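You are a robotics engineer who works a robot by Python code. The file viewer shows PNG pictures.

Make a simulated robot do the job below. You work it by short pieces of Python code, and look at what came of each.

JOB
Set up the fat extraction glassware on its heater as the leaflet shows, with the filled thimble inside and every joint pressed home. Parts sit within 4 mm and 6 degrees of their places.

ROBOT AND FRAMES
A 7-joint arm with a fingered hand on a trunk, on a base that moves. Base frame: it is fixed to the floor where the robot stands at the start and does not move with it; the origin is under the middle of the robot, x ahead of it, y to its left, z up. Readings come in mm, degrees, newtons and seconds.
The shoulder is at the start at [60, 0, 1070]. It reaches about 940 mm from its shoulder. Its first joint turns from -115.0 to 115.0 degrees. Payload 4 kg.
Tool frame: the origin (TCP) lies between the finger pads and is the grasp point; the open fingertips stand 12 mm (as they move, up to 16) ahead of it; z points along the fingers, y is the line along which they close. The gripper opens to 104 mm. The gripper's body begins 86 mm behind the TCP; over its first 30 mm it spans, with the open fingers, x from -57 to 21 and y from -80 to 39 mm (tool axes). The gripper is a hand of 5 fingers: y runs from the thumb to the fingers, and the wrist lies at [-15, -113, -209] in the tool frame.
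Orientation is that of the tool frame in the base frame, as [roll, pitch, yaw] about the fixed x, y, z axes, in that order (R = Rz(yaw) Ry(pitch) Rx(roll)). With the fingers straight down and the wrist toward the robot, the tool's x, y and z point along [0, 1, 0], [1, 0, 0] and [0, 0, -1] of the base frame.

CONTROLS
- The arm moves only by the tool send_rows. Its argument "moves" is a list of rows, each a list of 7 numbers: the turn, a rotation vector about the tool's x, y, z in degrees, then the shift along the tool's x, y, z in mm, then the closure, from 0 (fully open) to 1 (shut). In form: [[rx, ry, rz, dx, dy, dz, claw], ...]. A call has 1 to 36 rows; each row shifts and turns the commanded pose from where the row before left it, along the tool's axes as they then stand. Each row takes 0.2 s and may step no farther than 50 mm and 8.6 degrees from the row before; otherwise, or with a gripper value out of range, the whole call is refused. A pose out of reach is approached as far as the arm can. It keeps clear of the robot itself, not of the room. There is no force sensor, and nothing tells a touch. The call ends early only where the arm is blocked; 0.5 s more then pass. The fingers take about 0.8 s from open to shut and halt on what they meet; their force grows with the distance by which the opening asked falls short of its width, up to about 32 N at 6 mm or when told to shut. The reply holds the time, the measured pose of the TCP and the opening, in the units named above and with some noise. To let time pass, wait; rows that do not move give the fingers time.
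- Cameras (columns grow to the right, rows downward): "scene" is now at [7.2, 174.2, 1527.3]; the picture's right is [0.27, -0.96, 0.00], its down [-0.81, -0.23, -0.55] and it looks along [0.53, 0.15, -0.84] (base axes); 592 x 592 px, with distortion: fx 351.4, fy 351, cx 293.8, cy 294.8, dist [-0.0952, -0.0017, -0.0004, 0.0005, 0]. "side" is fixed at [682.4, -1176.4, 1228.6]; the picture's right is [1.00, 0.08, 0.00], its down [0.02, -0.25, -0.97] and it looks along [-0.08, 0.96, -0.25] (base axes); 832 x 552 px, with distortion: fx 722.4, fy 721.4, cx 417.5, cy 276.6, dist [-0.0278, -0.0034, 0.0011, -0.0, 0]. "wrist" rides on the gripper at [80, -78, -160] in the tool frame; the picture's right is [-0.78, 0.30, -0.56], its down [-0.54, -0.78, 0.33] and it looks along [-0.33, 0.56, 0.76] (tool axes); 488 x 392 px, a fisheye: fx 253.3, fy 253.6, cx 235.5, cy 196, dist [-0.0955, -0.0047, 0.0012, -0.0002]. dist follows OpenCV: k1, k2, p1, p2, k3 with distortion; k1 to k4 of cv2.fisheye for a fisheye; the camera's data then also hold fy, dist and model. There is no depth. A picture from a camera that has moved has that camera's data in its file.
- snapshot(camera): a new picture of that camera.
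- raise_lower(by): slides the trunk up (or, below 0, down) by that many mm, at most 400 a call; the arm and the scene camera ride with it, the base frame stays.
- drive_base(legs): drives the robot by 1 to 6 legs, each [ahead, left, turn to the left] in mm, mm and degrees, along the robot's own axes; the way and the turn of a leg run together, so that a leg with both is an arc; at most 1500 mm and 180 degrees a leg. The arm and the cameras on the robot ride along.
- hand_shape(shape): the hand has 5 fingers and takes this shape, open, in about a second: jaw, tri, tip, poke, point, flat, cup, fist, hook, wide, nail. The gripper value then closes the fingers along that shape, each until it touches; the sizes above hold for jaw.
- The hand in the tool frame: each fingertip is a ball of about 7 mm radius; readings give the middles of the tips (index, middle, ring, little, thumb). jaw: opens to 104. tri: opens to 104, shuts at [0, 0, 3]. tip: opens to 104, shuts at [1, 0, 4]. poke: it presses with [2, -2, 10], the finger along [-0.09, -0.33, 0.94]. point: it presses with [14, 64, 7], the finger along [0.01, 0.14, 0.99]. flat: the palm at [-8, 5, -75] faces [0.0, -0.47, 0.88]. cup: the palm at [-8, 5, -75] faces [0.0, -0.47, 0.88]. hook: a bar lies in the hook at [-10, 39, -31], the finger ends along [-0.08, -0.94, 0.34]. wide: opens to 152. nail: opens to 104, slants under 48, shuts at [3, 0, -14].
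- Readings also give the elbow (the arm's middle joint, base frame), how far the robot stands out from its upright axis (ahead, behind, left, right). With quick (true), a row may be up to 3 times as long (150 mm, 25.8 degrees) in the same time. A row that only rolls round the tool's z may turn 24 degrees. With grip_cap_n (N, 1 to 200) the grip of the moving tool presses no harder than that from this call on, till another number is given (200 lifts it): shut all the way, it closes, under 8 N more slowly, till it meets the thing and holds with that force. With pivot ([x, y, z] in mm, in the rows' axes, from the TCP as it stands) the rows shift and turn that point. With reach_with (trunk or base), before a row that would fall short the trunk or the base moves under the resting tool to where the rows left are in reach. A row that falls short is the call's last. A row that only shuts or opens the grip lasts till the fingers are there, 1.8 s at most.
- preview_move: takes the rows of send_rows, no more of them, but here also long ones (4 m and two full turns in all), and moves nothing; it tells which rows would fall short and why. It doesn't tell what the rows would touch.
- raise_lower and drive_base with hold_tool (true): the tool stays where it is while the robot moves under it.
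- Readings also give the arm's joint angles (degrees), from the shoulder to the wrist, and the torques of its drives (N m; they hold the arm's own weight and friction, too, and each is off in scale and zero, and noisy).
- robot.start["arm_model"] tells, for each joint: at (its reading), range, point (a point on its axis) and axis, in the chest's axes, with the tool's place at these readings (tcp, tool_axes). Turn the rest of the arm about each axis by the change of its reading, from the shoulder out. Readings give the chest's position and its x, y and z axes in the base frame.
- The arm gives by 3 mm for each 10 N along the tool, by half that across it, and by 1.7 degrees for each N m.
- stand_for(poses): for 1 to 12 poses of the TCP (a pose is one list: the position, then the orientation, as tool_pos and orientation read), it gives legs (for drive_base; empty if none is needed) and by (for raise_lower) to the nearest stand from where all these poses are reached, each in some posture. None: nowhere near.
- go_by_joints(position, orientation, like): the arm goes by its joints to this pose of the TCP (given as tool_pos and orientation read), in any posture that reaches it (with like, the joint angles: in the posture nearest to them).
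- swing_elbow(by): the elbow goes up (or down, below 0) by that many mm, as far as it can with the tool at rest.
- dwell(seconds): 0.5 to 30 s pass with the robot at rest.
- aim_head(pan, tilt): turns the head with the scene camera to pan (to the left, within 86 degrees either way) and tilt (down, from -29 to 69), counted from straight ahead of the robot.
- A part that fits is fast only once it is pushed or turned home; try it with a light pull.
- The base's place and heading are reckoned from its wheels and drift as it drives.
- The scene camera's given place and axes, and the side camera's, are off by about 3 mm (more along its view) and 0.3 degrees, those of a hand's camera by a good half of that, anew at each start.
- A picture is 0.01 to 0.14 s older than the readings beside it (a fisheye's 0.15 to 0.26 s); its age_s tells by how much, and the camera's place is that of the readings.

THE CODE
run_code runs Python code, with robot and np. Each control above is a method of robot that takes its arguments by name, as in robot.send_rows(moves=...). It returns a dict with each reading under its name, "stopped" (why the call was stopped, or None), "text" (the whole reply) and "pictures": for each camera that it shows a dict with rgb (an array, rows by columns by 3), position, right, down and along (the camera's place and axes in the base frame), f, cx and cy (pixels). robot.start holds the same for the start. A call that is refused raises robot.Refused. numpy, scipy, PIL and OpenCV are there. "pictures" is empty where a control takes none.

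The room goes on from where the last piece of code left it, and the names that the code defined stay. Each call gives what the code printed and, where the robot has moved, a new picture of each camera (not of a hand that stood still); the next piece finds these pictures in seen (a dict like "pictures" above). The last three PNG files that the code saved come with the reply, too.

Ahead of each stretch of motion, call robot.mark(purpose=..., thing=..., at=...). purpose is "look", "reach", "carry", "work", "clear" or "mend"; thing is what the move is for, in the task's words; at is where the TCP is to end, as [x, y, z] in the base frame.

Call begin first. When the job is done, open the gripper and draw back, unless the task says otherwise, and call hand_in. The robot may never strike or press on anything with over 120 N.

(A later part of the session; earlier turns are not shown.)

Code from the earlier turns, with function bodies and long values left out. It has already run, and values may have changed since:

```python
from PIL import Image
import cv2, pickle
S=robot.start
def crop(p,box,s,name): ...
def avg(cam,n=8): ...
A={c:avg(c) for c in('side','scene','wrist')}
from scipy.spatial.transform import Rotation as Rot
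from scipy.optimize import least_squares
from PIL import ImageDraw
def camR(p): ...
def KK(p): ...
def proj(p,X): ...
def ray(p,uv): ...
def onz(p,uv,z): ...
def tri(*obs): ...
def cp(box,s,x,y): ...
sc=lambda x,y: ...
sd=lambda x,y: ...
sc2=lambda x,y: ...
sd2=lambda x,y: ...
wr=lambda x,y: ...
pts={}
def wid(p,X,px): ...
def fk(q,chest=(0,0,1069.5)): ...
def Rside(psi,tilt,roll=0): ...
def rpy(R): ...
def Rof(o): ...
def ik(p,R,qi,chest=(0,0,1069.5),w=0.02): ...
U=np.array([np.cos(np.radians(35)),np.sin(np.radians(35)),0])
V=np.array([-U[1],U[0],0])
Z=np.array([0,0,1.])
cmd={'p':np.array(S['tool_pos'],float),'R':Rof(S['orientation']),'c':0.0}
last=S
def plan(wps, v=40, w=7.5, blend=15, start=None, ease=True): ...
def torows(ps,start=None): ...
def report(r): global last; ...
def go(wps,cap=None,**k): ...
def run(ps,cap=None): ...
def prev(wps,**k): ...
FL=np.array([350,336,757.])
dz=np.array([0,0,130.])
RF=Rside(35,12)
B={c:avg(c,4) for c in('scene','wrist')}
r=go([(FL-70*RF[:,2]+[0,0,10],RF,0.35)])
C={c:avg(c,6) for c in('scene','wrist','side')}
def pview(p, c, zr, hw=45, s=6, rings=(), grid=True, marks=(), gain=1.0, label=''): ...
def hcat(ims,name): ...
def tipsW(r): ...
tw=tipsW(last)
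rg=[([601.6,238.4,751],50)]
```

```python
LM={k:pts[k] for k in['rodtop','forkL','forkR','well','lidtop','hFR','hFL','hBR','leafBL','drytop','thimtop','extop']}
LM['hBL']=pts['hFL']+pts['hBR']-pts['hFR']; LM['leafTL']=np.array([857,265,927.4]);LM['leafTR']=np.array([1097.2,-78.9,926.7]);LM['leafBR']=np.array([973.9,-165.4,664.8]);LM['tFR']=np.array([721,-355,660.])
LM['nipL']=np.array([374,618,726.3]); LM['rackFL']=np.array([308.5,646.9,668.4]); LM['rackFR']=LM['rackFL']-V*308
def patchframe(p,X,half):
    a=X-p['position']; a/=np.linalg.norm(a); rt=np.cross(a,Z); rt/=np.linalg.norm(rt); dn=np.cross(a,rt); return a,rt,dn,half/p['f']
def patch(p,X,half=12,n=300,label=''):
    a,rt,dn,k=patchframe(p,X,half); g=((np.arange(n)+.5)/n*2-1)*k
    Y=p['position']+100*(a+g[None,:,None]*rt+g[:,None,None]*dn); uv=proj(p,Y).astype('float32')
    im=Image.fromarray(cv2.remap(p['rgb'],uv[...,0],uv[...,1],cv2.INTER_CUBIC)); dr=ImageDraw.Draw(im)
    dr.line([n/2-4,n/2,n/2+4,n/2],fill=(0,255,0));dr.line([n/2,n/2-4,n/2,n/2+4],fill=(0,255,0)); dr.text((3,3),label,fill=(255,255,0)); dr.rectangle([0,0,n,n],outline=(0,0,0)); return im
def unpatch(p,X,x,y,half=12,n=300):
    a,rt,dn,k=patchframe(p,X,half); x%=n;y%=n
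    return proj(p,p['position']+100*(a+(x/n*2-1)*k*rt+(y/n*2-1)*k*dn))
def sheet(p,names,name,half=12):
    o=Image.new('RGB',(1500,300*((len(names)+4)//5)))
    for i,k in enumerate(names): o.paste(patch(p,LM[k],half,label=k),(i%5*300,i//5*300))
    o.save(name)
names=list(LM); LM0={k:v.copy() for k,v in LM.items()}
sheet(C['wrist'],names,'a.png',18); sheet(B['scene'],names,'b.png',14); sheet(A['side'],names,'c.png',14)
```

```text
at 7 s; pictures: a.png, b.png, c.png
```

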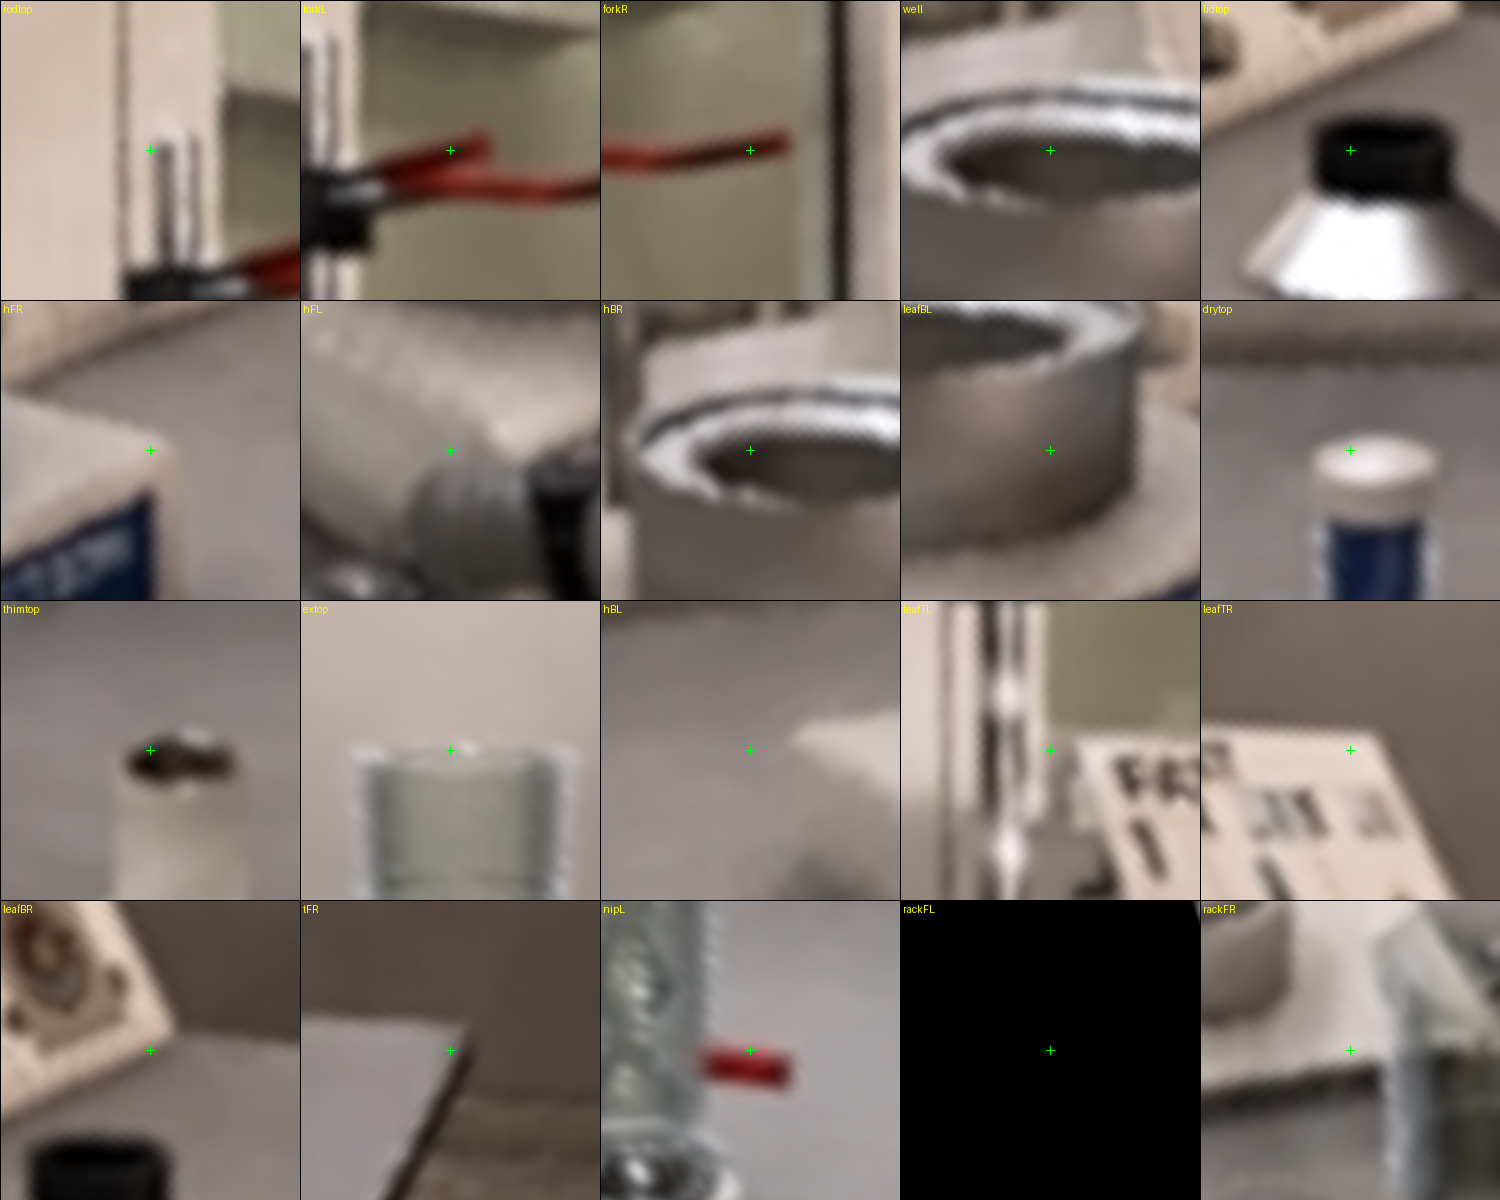

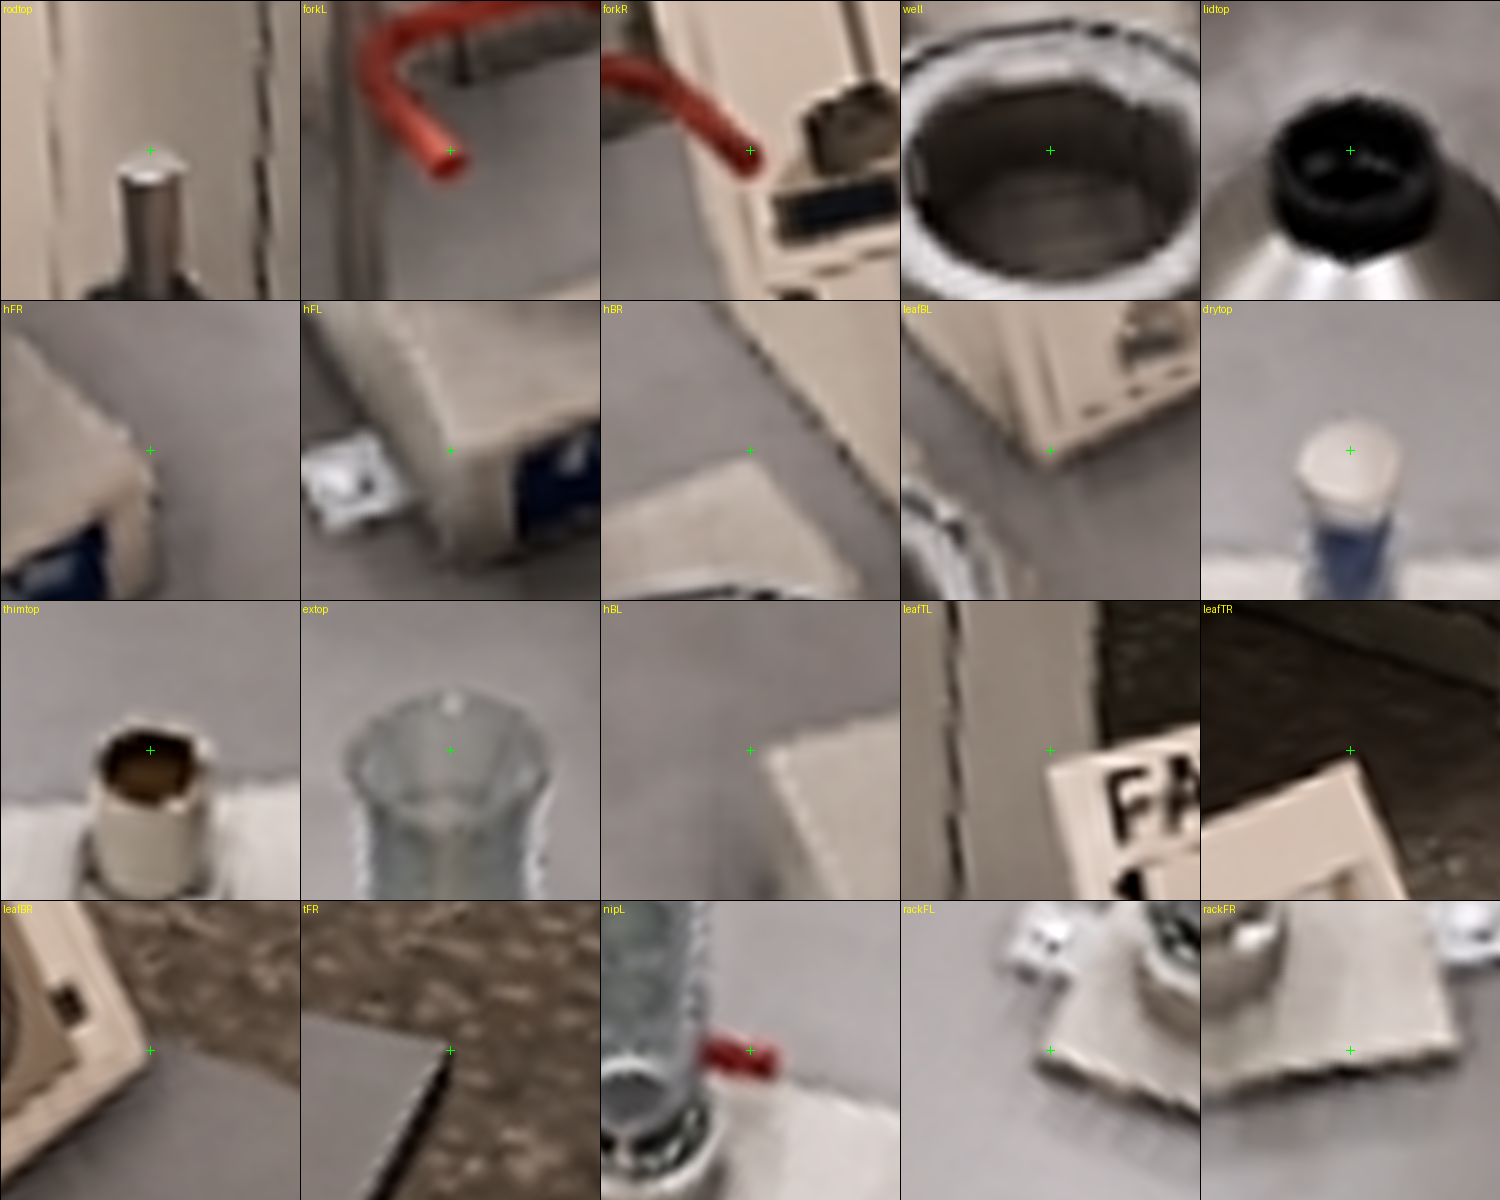

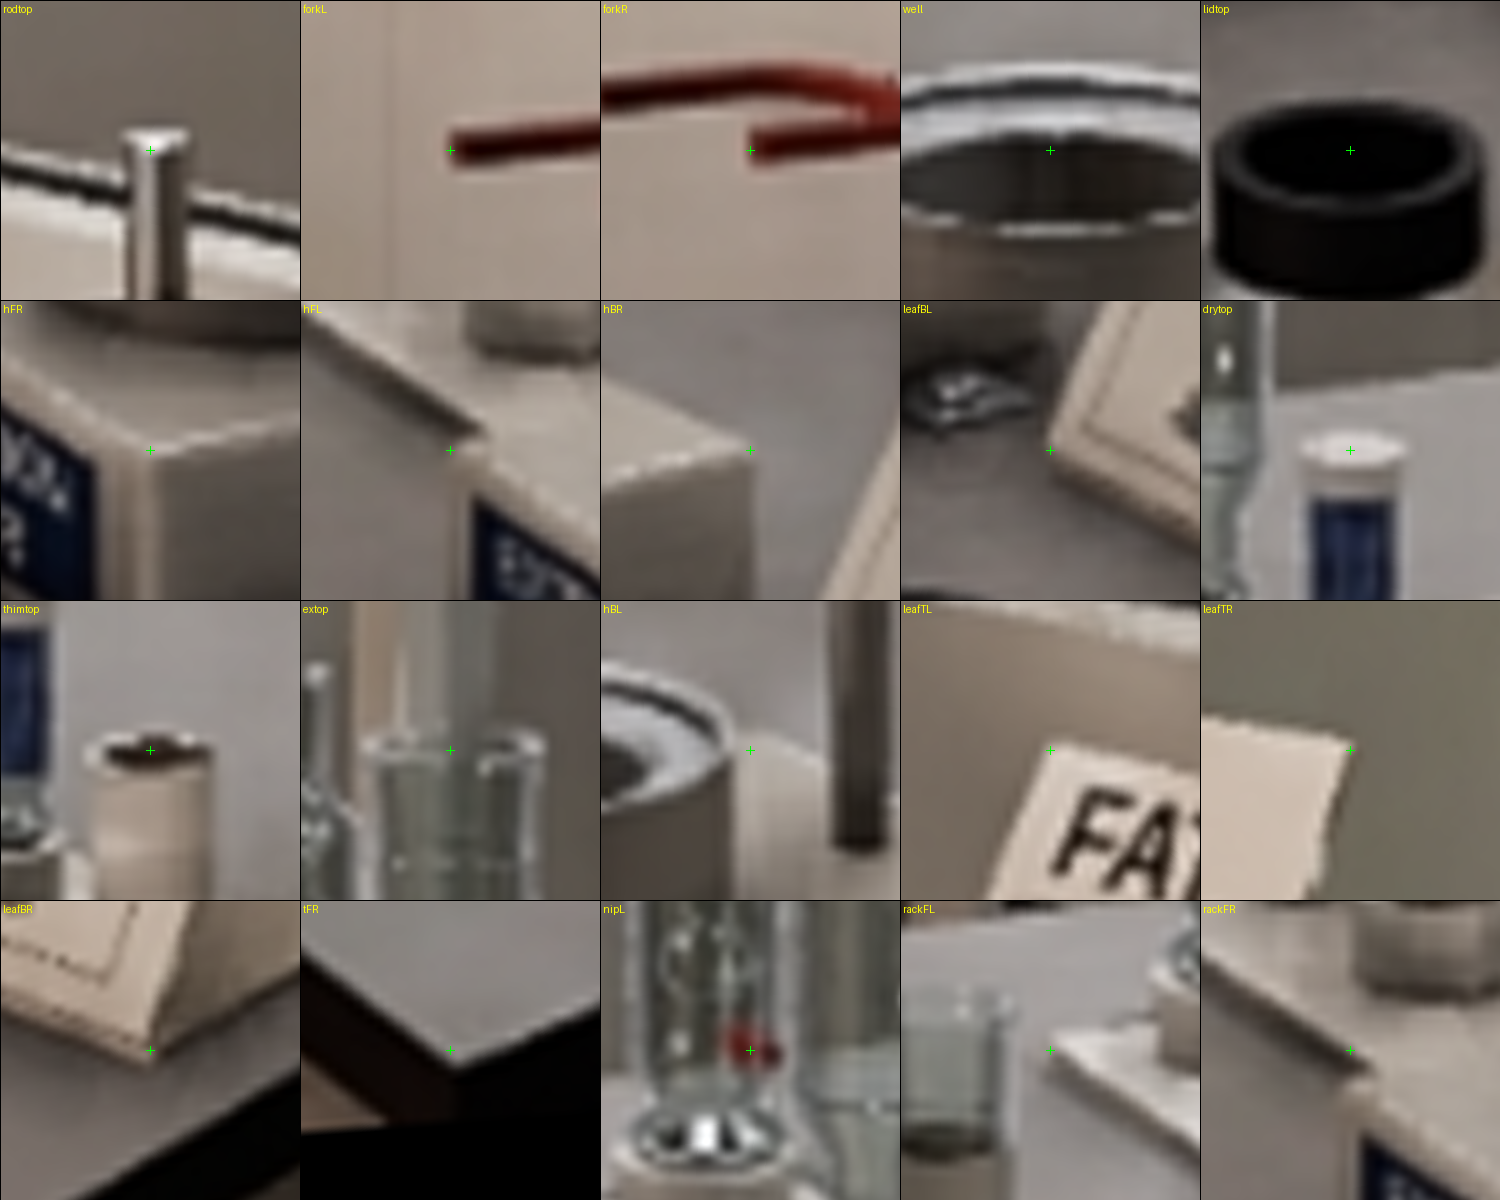

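```python
OBS=[] # (viewname, landmark, uv)
VIEWS={'wC':C['wrist'],'sB':B['scene'],'side':A['side'],'sA':A['scene'],'wA':A['wrist'],'wB':B['wrist']}
def addobs(v,half,d):
    for k,(x,y) in d.items(): OBS.append((v,k,unpatch(VIEWS[v],LM0[k],x,y,half)))
addobs('wC',18,dict(rodtop=(178,136),forkL=(484,143),forkR=(786,142),well=(1092,143),lidtop=(1383,130),hFR=(175,444),drytop=(1376,460),thimtop=(180,760),extop=(465,754),hBL=(791,738),leafTL=(1076,738),leafTR=(1374,734),leafBR=(177,1030),tFR=(468,1028),nipL=(746,1067)))
addobs('sB',14,dict(rodtop=(152,167),forkL=(450,166),forkR=(752,162),well=(1056,162),lidtop=(1355,157),hFR=(152,462),hFL=(452,458),hBR=(752,456),leafBL=(1046,464),drytop=(1349,462),thimtop=(149,766),extop=(447,756),hBL=(764,750),leafTL=(1047,767),leafTR=(1356,760),leafBR=(150,1058),tFR=(449,1045),nipL=(737,1058),rackFL=(1035,1054)))
addobs('side',14,dict(rodtop=(156,139),forkL=(453,150),forkR=(753,147),well=(1053,146),lidtop=(1348,154),hFR=(150,453),hFL=(452,447),hBR=(753,447),leafBL=(1048,444),drytop=(1353,447),thimtop=(150,751),extop=(455,746),leafTL=(1052,742),leafTR=(1352,742),leafBR=(147,1058),tFR=(452,1068),nipL=(750,1048),rackFL=(1048,1044)))
sheet(B['wrist'],names,'a.png',14); sheet(A['scene'],names,'b.png',14)
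def overlay(p,X,box,s,name=None,rad=7):
    im=Image.fromarray(p['rgb']).crop(box); im=im.resize((int(im.width*s),int(im.height*s)),Image.BICUBIC); dr=ImageDraw.Draw(im)
    for x in X:
        u,v=(proj(p,x)+.5-box[:2])*s; r=rad*p['f']/np.linalg.norm(x-p['position'])*s; dr.ellipse([u-r,v-r,u+r,v+r],outline=(0,255,0))
    if name: im.save(name)
    return im
def bright(p,g): q=dict(p); q['rgb']=(255*(p['rgb']/255.)**(1/g)).astype('uint8'); return q
hcat([overlay(bright(C['side'],1.6),tw,(270,280,330,340),10),overlay(bright(C['wrist'],1.4),tw,(180,165,310,320),6),overlay(bright(A['side'],1.6),tipsW(S),(160,150,240,195),6)],'c.png')
```

```text
at 7 s; pictures: a.png, b.png, c.png
```

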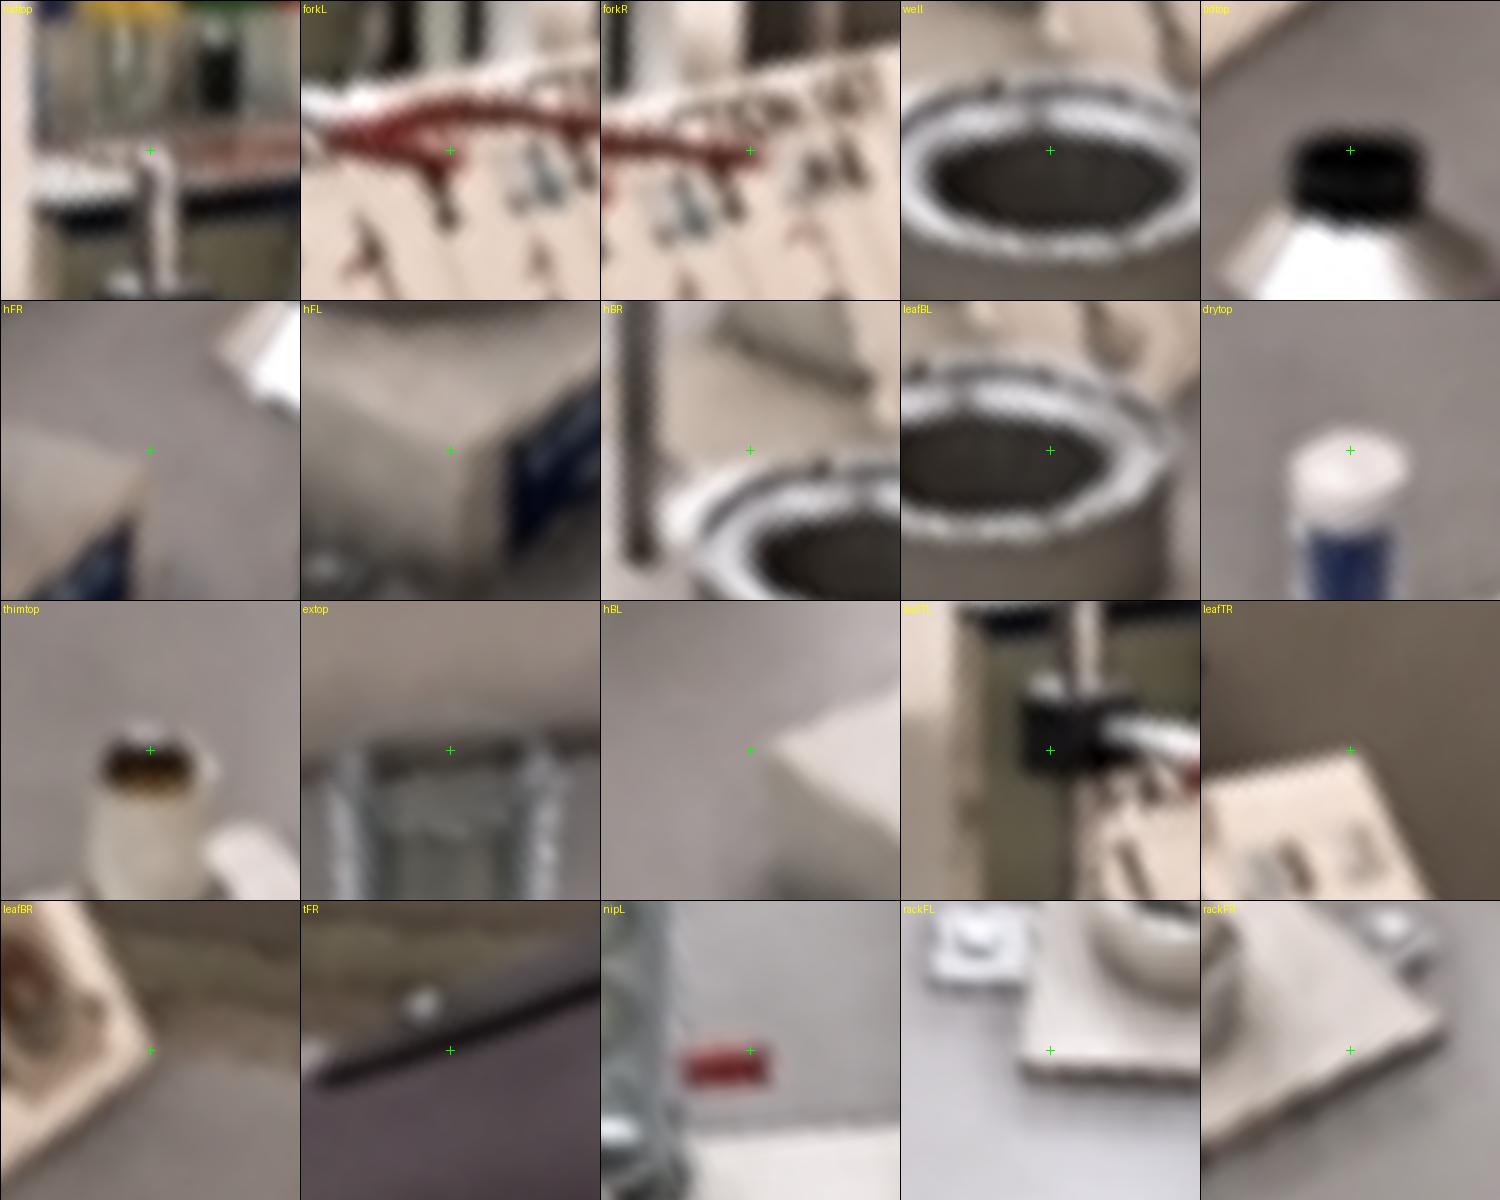

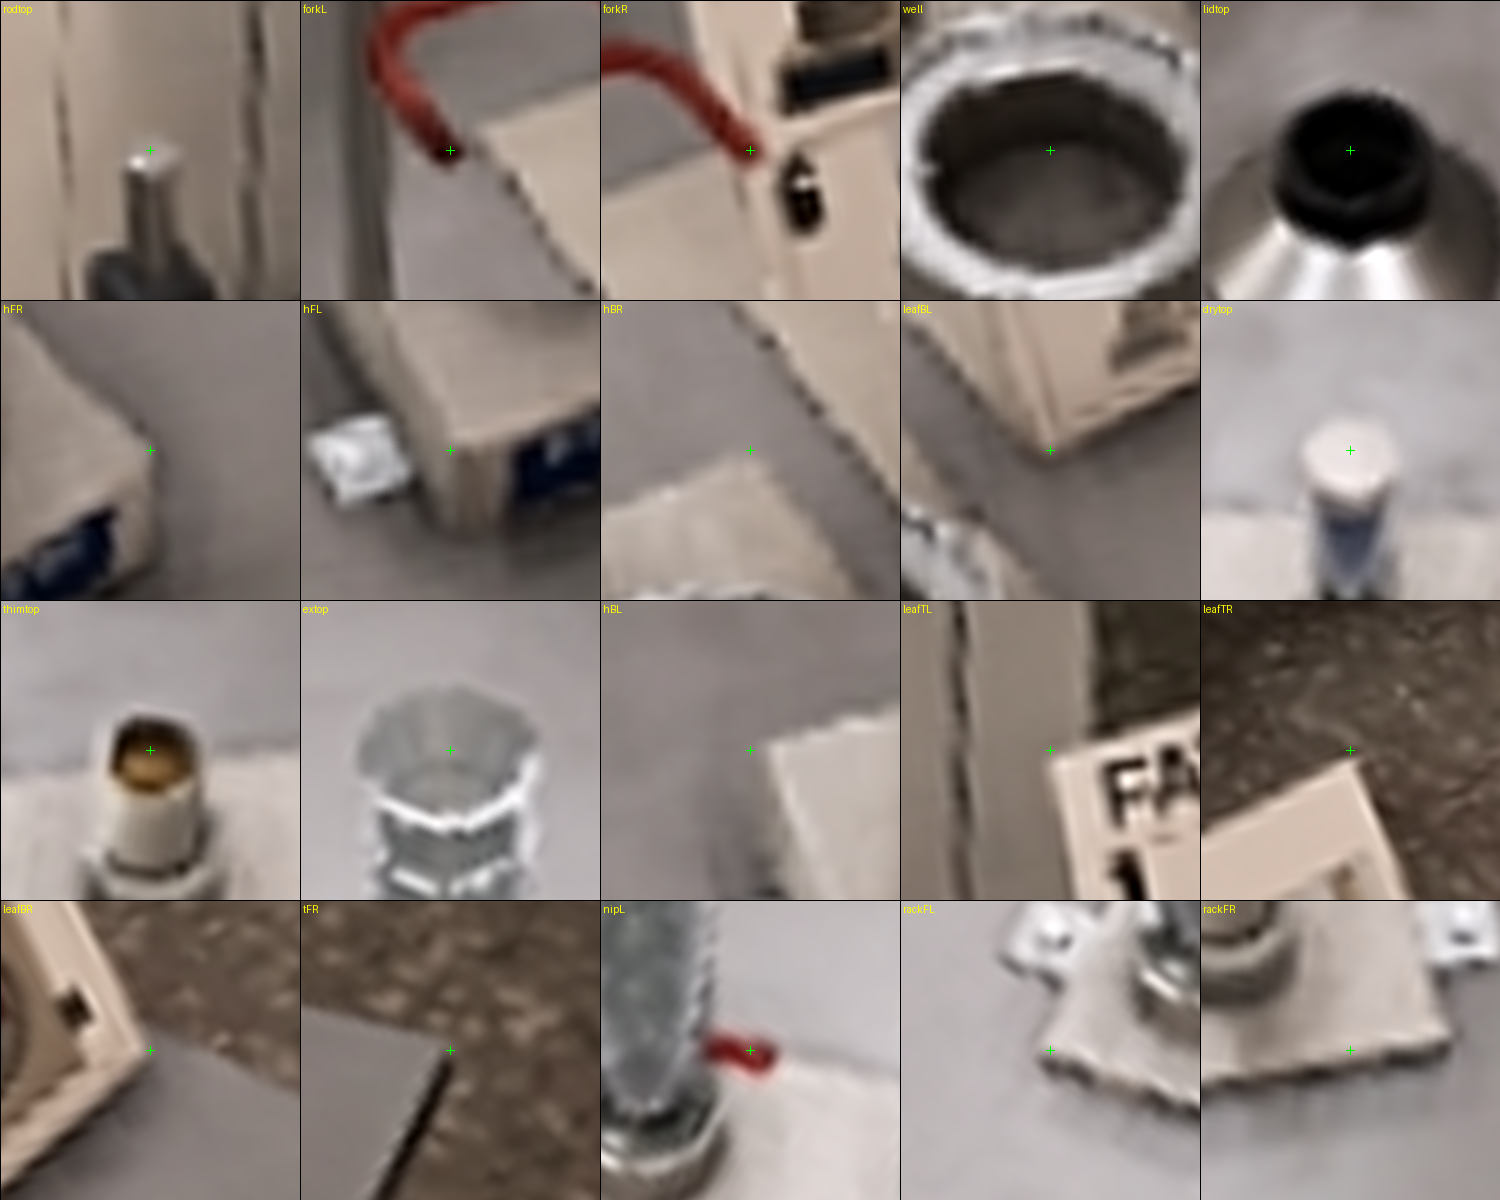

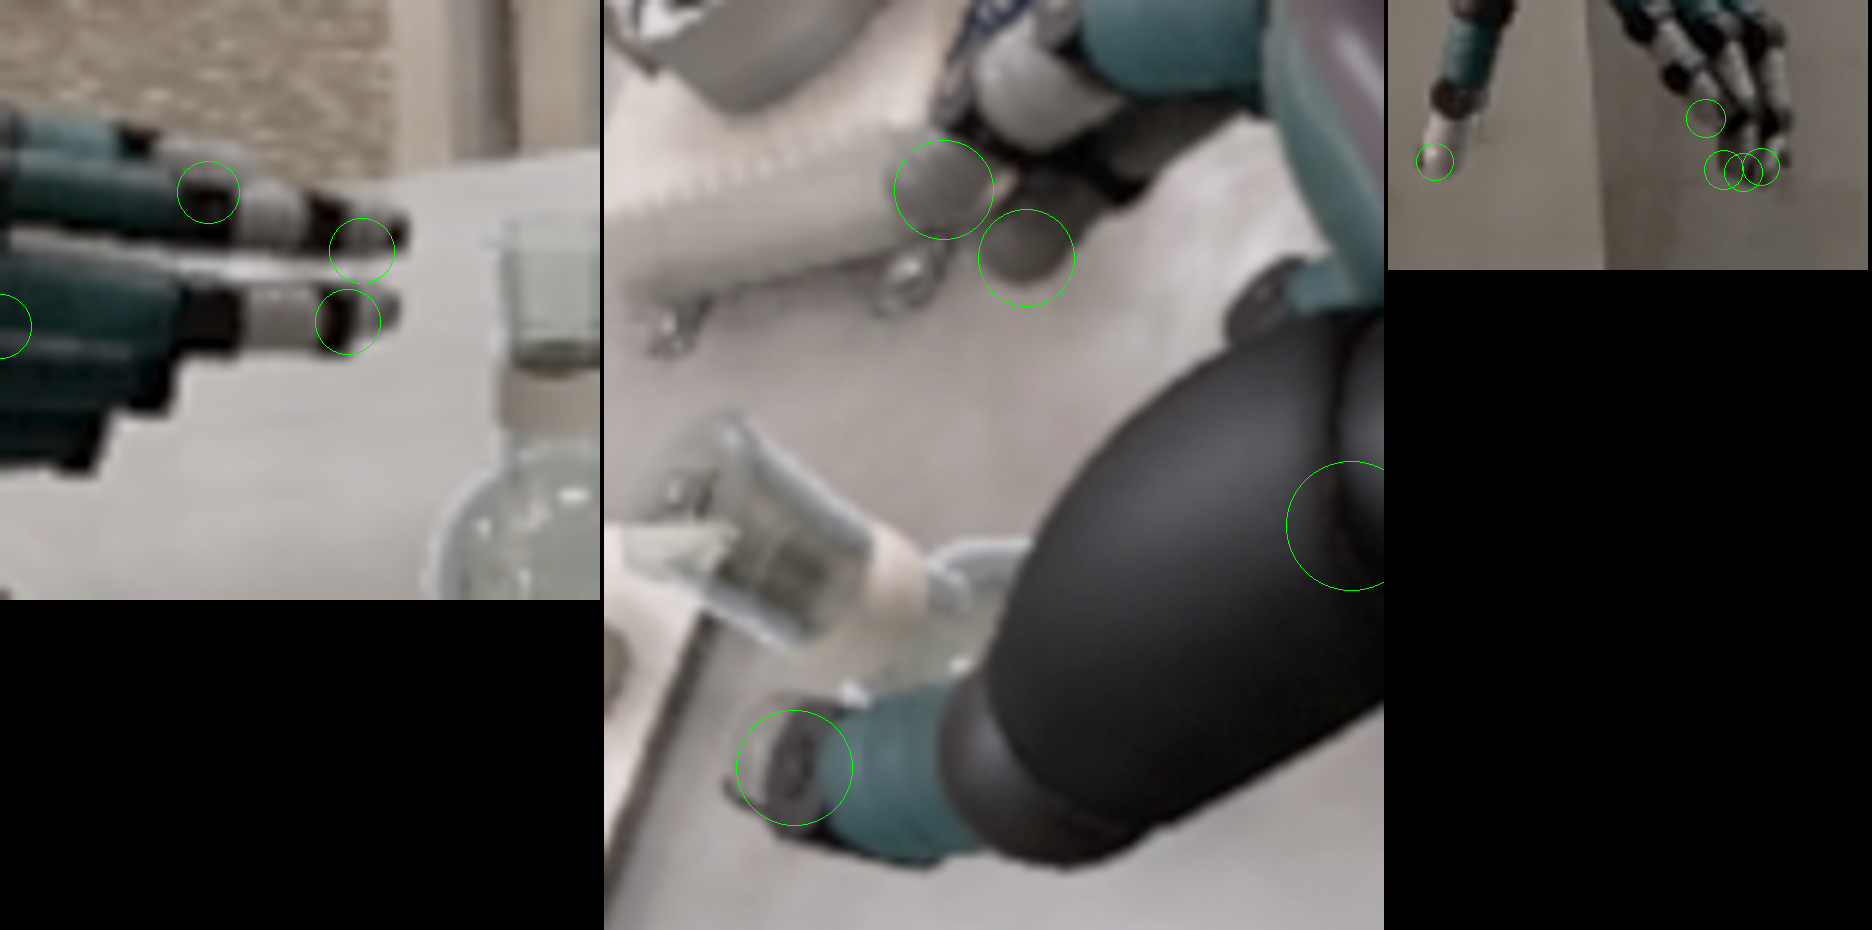

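```python
addobs('wB',14,dict(rodtop=(155,150),forkL=(455,166),forkR=(757,159),well=(1057,166),lidtop=(1358,149),hFR=(153,461),hFL=(468,456),drytop=(1350,464),thimtop=(152,764),extop=(447,765),hBL=(765,747),leafTR=(1358,753),leafBR=(153,1048),nipL=(727,1068),rackFL=(1020,1060)))
addobs('sA',14,dict(rodtop=(150,160),forkL=(450,153),forkR=(750,155),well=(1052,154),lidtop=(1353,149),hFR=(150,450),hFL=(452,450),hBR=(752,449),leafBL=(1048,456),drytop=(1350,455),thimtop=(152,753),extop=(449,755),hBL=(764,742),leafTL=(1051,762),leafTR=(1354,760),leafBR=(146,1053),tFR=(446,1045),nipL=(739,1053),rackFL=(1040,1052)))
for k,o in dict(flasktop=(814,697),extop=(497,146),drytop=(605,334),thimtop=(729,385),well=(1153,495),nipL=(260,347),rackFL=(106,493),hBL=(962,342)).items(): OBS.append(('wA',k,wr(*o)[1]))
LM['flasktop']=pts['flasktop'].copy()
def pv_uv(p,c,lat,z):
    c=np.array([c[0],c[1],0.]); d=c-p['position']; d[2]=0; d/=np.linalg.norm(d); rt=np.array([d[1],-d[0],0]); return proj(p,c+lat*rt+z*Z)
OBS+= [('wC','flasktop',pv_uv(C['wrist'],(350,336),5.7,770)),('side','flasktop',pv_uv(C['side'],(350,336),-0.4,771)),('sB','flasktop',pv_uv(B['scene'],(350,336),-0.7,770)),('sA','flasktop',sc(1147,655)[1])]
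FIX=[('side',tw[0],proj(C['side'],tw[0])+[1.4,-1.7],0.7),('side',tw[1],proj(C['side'],tw[1])+[1.7,-0.8],0.7),('side',tipsW(S)[4],proj(A['side'],tipsW(S)[4])+[1.0,-0.7],0.8),('wC',tw[0],proj(C['wrist'],tw[0])+[-0.7,-0.7],1.),('wC',tw[1],proj(C['wrist'],tw[1])+[-0.3,-1.5],1.)]
def adj(p,x):
    R=camR(p); q=dict(p); R2=Rot.from_rotvec(np.radians(x[3:6])).as_matrix().T@R
    q['position']=p['position']+R.T@x[:3]; q['right'],q['down'],q['along']=R2; return q
def camof(v): return {'w':'wrist','s':'scene'}[v[0]] if v!='side' else 'side'
def BA():
    global MOUNT,VADJ
    ks=[k for k in LM if sum(o[1]==k for o in OBS)>=2]; vs=list(VIEWS); cams=['side','scene','wrist']
    sm={'side':np.r_[3,3,5,.3,.3,.3],'scene':np.r_[3,3,5,.3,.3,.3],'wrist':np.r_[1.7,1.7,2.5,.2,.2,.2]}
    sv={'side':np.r_[[.01]*6],'scene':np.r_[[.7]*3,[.08]*3],'wrist':np.r_[[.7]*3,[.15]*3]}
    def un(x):
        M={c:x[6*i:6*i+6] for i,c in enumerate(cams)}; Vv={v:x[18+6*i:24+6*i] for i,v in enumerate(vs)}; L={k:x[18+6*len(vs)+3*i:21+6*len(vs)+3*i] for i,k in enumerate(ks)}; return M,Vv,L
    byv={v:[o for o in OBS if o[0]==v and o[1] in ks] for v in vs}
    def f(x,show=False):
        M,Vv,L=un(x); res=[]
        for v in vs:
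            p=adj(VIEWS[v],M[camof(v)]+Vv[v])
            if byv[v]:
                e=proj(p,np.array([L[o[1]] for o in byv[v]]))-np.array([o[2] for o in byv[v]]); res.append(e.ravel()/0.35)
                if show: print(v,'rms',np.round(np.sqrt((e**2).mean()),2),'mount+view',np.round(Vv[v],2).tolist(),[(o[1],np.round(ee,1).tolist()) for o,ee in zip(byv[v],e) if abs(ee).max()>.8])
            for o in FIX:
                if o[0]==v: res.append((proj(p,o[1])-o[2])/o[3])
            res.append(Vv[v]/sv[camof(v)])
        for c in cams: res.append(M[c]/sm[c])
        return np.concatenate(res)
    x0=np.r_[np.zeros(18+6*len(vs)),np.concatenate([LM[k] for k in ks])]
    r=least_squares(f,x0,loss='soft_l1',f_scale=2); f(r.x,True); MOUNT,VADJ,L=un(r.x)
    for c in cams: print(c,np.round(MOUNT[c],2).tolist())
    for k in ks: LM[k]=L[k].copy(); print(k,L[k],'u,v',round(L[k]@U,1),round(L[k]@V,1))
BA()
```

```text
wC rms 0.22 mount+view [-0.57, -0.09, -0.07, 0.0, -0.02, 0.05] []
sB rms 0.19 mount+view [0.27, -0.06, 0.22, 0.03, 0.01, -0.01] []
side rms 0.19 mount+view [0.0, -0.0, 0.0, -0.0, -0.0, 0.0] []
sA rms 0.17 mount+view [-0.14, 0.2, -0.34, -0.03, 0.01, 0.02] []
wA rms 0.32 mount+view [0.15, 0.24, 0.07, -0.15, 0.07, -0.13] [('hBL', [-0.8, -0.0])]
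wB rms 0.24 mount+view [0.46, -0.04, -0.0, 0.01, 0.07, 0.12] []
side [0.06, -1.33, 1.29, -0.17, -0.11, 0.08]
scene [2.46, 2.84, -6.98, 0.01, 0.19, 0.15]
wrist [0.34, 0.66, -0.0, -0.25, 0.23, 0.06]
rodtop [ 672.7  281.5 1011.1] u,v 712.5 -155.2
forkL [571.2 246.4 966.6] u,v 609.3 -125.8
forkR [604.1 198.7 966.5] u,v 608.8 -183.7
well [599.3 230.3 750.3] u,v 623.0 -155.1
lidtop [698.7  -0.7 704.7] u,v 572.0 -401.3
hFR [581.6 128.8 711.3] u,v 550.3 -228.1
hFL [497.7 250.3 709. ] u,v 551.2 -80.4
hBR [734.5 234.  711.2] u,v 735.9 -229.6
leafBL [730.8 170.1 668.2] u,v 696.2 -279.8
drytop [457.9 491.  752.3] u,v 656.7 139.6
thimtop [497.3 433.2 730. ] u,v 655.8 69.6
extop [410.1 560.9 852.8] u,v 657.7 224.2
hBL [654.5 355.  707.6] u,v 739.7 -84.6
leafTL [853.5 256.9 927. ] u,v 846.4 -279.1
leafTR [1090.8  -89.7  928.3] u,v 842.1 -699.2
leafBR [ 968.3 -174.9  666.9] u,v 692.8 -698.7
tFR [ 718.6 -365.5  662.9] u,v 379.0 -711.6
nipL [370.9 616.3 723.2] u,v 657.3 292.1
rackFL [304.6 645.5 666.3] u,v 619.7 354.0
flasktop [348.1 330.8 770.1] u,v 474.9 71.3
at 7 s; pictures: none, as the robot has not moved
```

```python
PSI=34.6
U=np.array([np.cos(np.radians(PSI)),np.sin(np.radians(PSI)),0]); V=np.array([-U[1],U[0],0])
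def look(n=5,cams=('scene','wrist','side')):
    o={}
    for c in cams:
        p=avg(c,n); p.pop('all'); o[c]=adj(p,MOUNT[c]); o[c]['raw']=p
    return o
def tcp_for(axis_xy,z,R,depth=2.5,lat=0.0):
    h=R[:,2].copy(); h[2]=0; h/=np.linalg.norm(h)
    return np.array([axis_xy[0],axis_xy[1],z])-depth*R[:,2]-lat*R[:,1]
G=tcp_for(LM['flasktop'],753,RF,2.5,-0.3); print(G)
robot.mark(purpose='reach',thing='flask',at=G.tolist())
r=go([(G-25*RF[:,2],RF,0.45),(G,RF,0.55,20)],v=30)
D=look()
tw=tipsW(r); c=LM['flasktop']; rg=[(c,15)]
hcat([pview(D['wrist'],c,(690,800),45,7,rg,marks=tw),pview(D['side'],c,(690,800),45,7,rg,marks=tw,gain=1.3)],'a.png')
```

```text
[346.3 329.1 753.5]
t 8.4 stopped None pos [346.4, 330.2, 753.2] err [ 0.1  1.1 -0.3] rot err [-0.11, 0.05, 0.41] w 45.7
  q [-68.4, 57.7, 12.1, 121.3, 77.3, -90.0, 78.9] tq [0.73, -16.72, -0.23, -0.39, -0.17, -1.17, -0.04] chest [-0.3, 1.8, 940.1]
  tips [[8.2, 30.4, 4.2], [-8.9, 29.9, 4.5], [-25.0, -6.9, -54.9], [-35.9, -8.2, -62.6], [-1.0, -30.8, 2.4]]
at 8 s; pictures: scene, wrist, side, a.png
```

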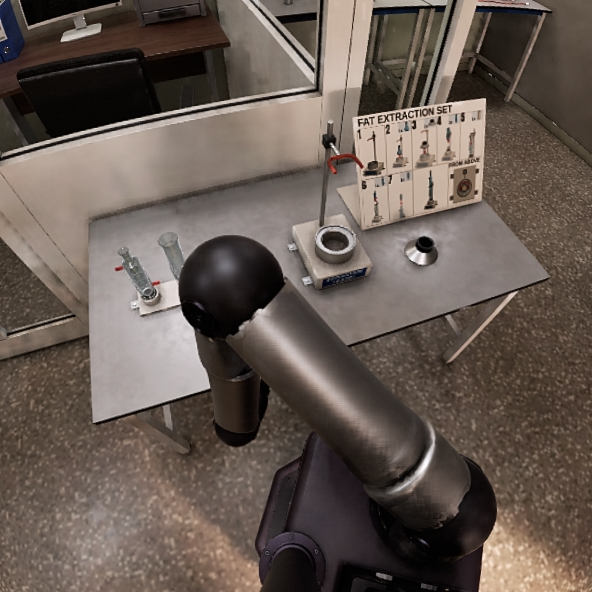

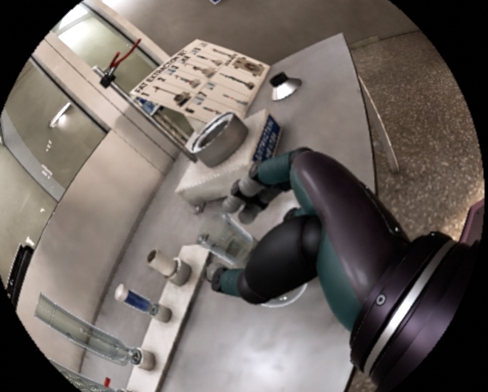

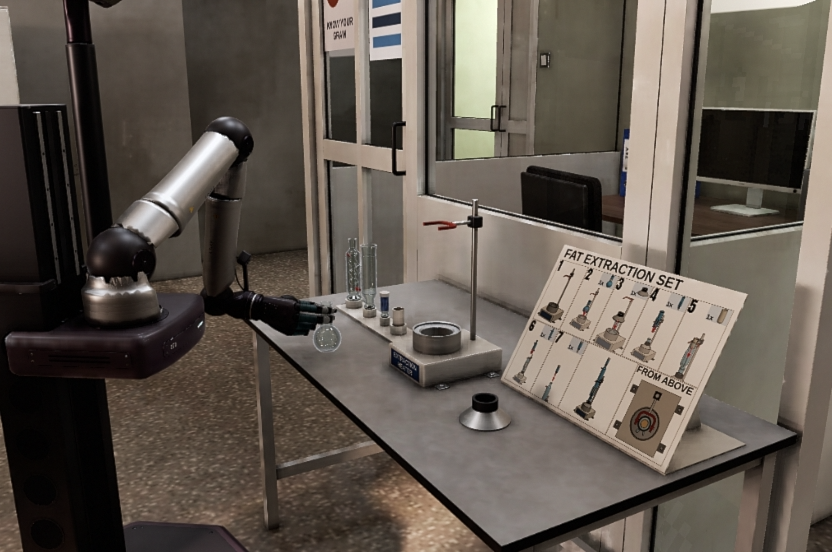

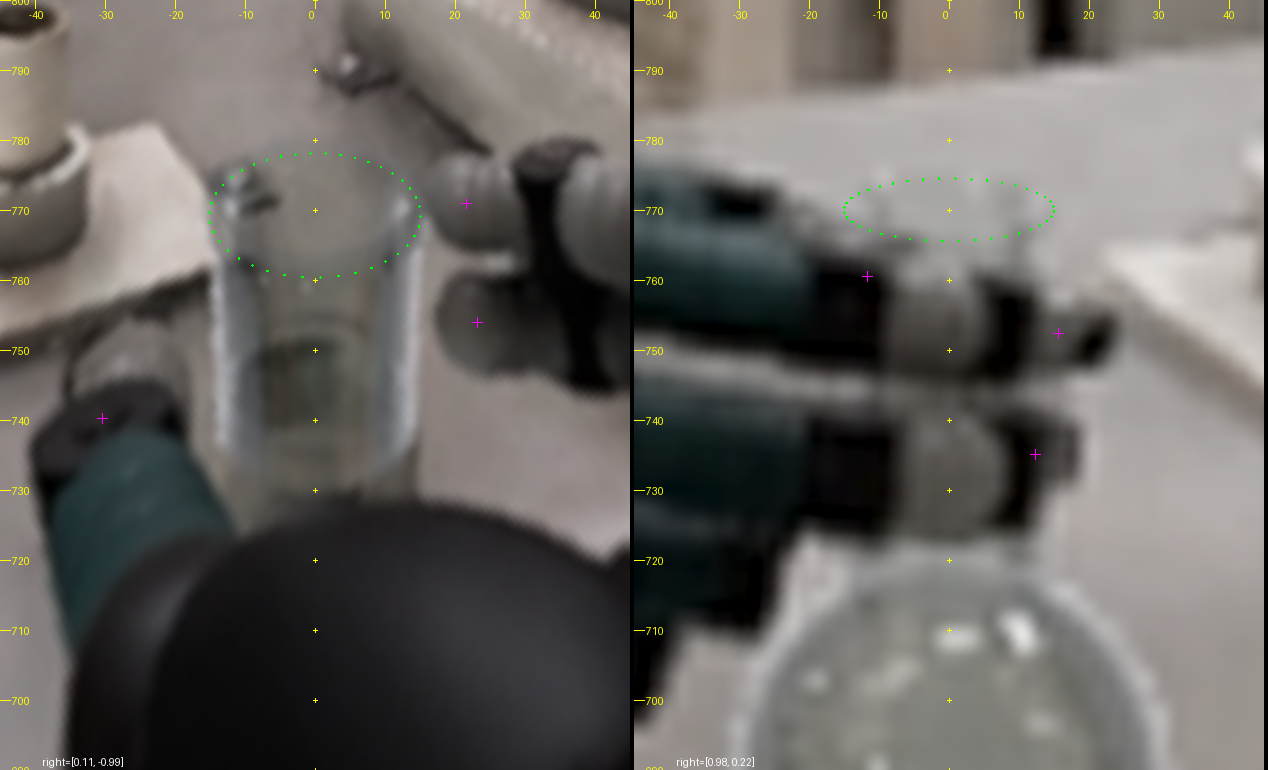

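```python
rr=[robot.snapshot(camera='side') for i in range(3)]
print([ (x.get('tool_pos'),x.get('orientation')) for x in rr], rr[0].keys())
cmd['p']=cmd['p']+np.array([0.2,1.1,-0.4]); cmd['R']=Rot.from_rotvec([-0.11,0.05,0.41],degrees=True).as_matrix()@cmd['R']
def grip(c,cap=None,n=1):
    return run([(cmd['p'].copy(),cmd['R'].copy(),c)]*n,cap)
r=grip(1.0,20)
E=look(4,('wrist','side'))
tw=tipsW(r)
hcat([pview(E['wrist'],c,(650,800),45,7,rg,marks=tw),pview(E['side'],c,(650,800),45,7,rg,marks=tw,gain=1.3)],'a.png')
```

```text
[(None, None), (None, None), (None, None)] dict_keys(['stopped', 'text', 'taken', 'pictures'])
t 9.9 stopped None pos [346.2, 330.3, 753.1] err [-0.3  0.1 -0. ] rot err [-0.01, 0.11, -0.01] w 28.0
  q [-68.4, 57.7, 12.2, 121.3, 77.3, -90.0, 78.9] tq [0.68, -15.93, -0.26, -0.61, -0.12, -1.41, 0.02] chest [-0.3, 1.8, 940.1]
  tips [[9.1, 19.9, 4.4], [-9.8, 19.6, 3.8], [-24.8, -7.1, -57.7], [-36.9, -8.2, -64.1], [-0.4, -20.7, 1.7]]
at 10 s; pictures: scene, wrist, side, a.png
```

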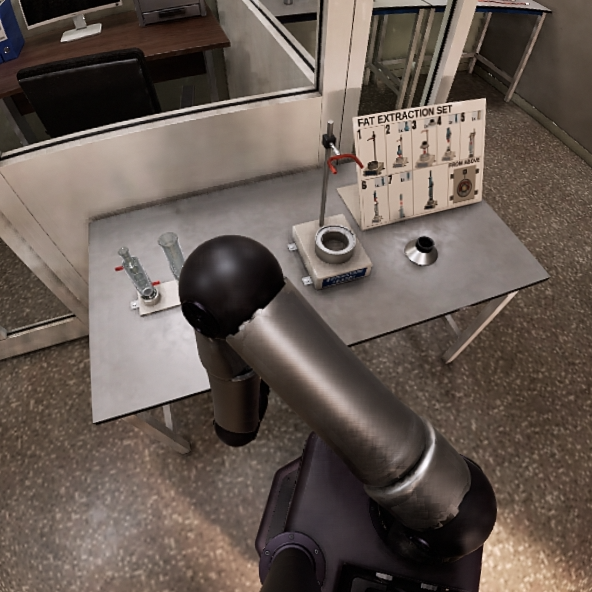

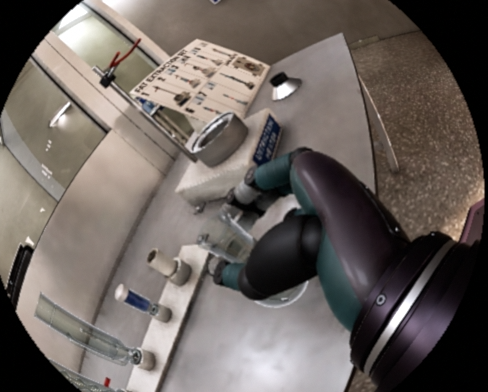

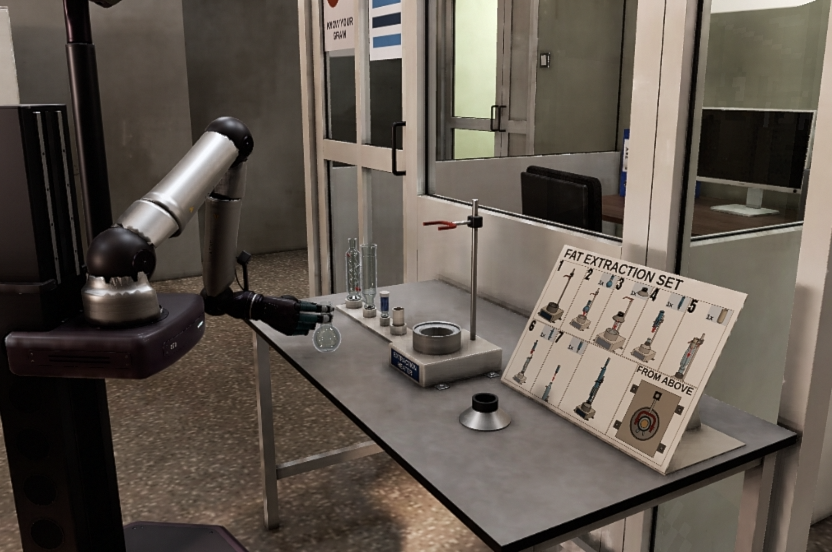

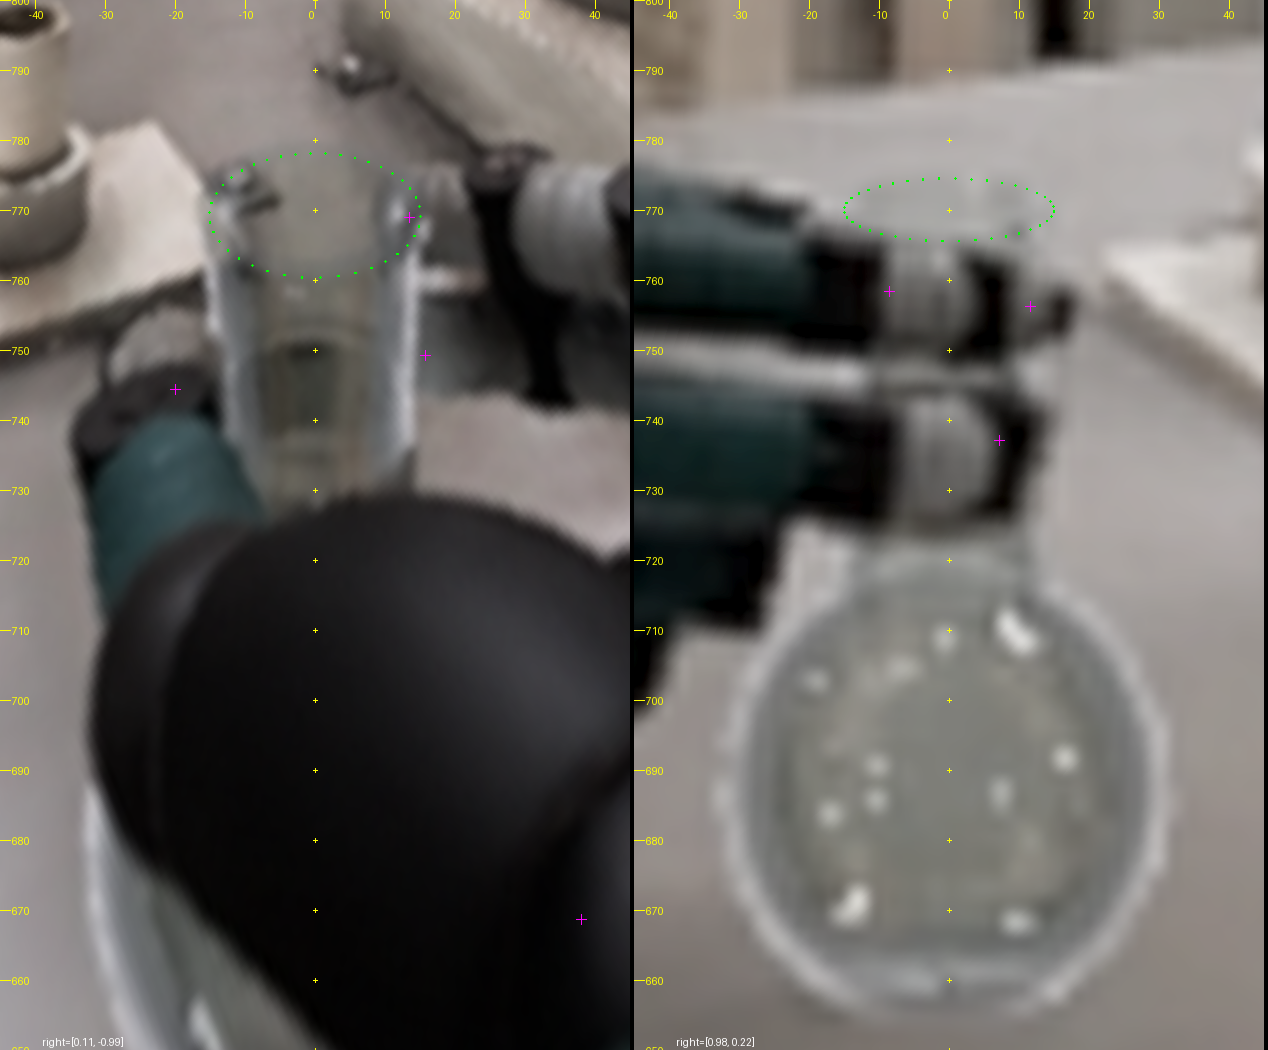

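```python
W=LM['well'].copy()
G=cmd['p'].copy(); RG=cmd['R'].copy()
off=G-np.array([348.0,330.9,0])   # tcp relative to the flask's axis
Pp=np.array([W[0],W[1],0])+off
robot.mark(purpose='carry',thing='flask',at=(Pp+[0,0,52]).tolist())
r=go([(G+[0,0,30],RG,1,25),(G+(Pp-G)*0.35+[0,0,110],RG,1),(Pp+[0,0,118],RG,1),(Pp+[0,0,99],RG,1,20)],v=38)
F=look()
tw=tipsW(r); rg=[(W,50),([W[0],W[1],770.1+99],15),([W[0],W[1],686.5+99],30.5)]
hcat([pview(F['wrist'],W,(700,890),55,4.5,rg,marks=tw),pview(F['side'],W,(700,890),55,4.5,rg,marks=tw,gain=1.2),pview(F['scene'],W,(700,890),55,4.5,rg,marks=tw)],'a.png')
```

```text
t 13.4 stopped None pos [598.1, 227.9, 850.9] err [ 0.3 -1.8 -1.2] rot err [-0.01, 0.11, -0.01] w 24.2
  q [-37.5, 40.9, -4.7, 116.9, 40.8, -61.0, 70.6] tq [0.48, -16.86, -1.29, -4.19, -0.28, -1.35, -0.01] chest [1.4, 1.7, 939.9]
  tips [[8.9, 18.5, 4.2], [-8.5, 19.2, 3.1], [-24.9, -3.9, -66.5], [-37.1, -4.6, -70.5], [-1.1, -20.1, 2.6]]
at 13 s; pictures: scene, wrist, side, a.png
```

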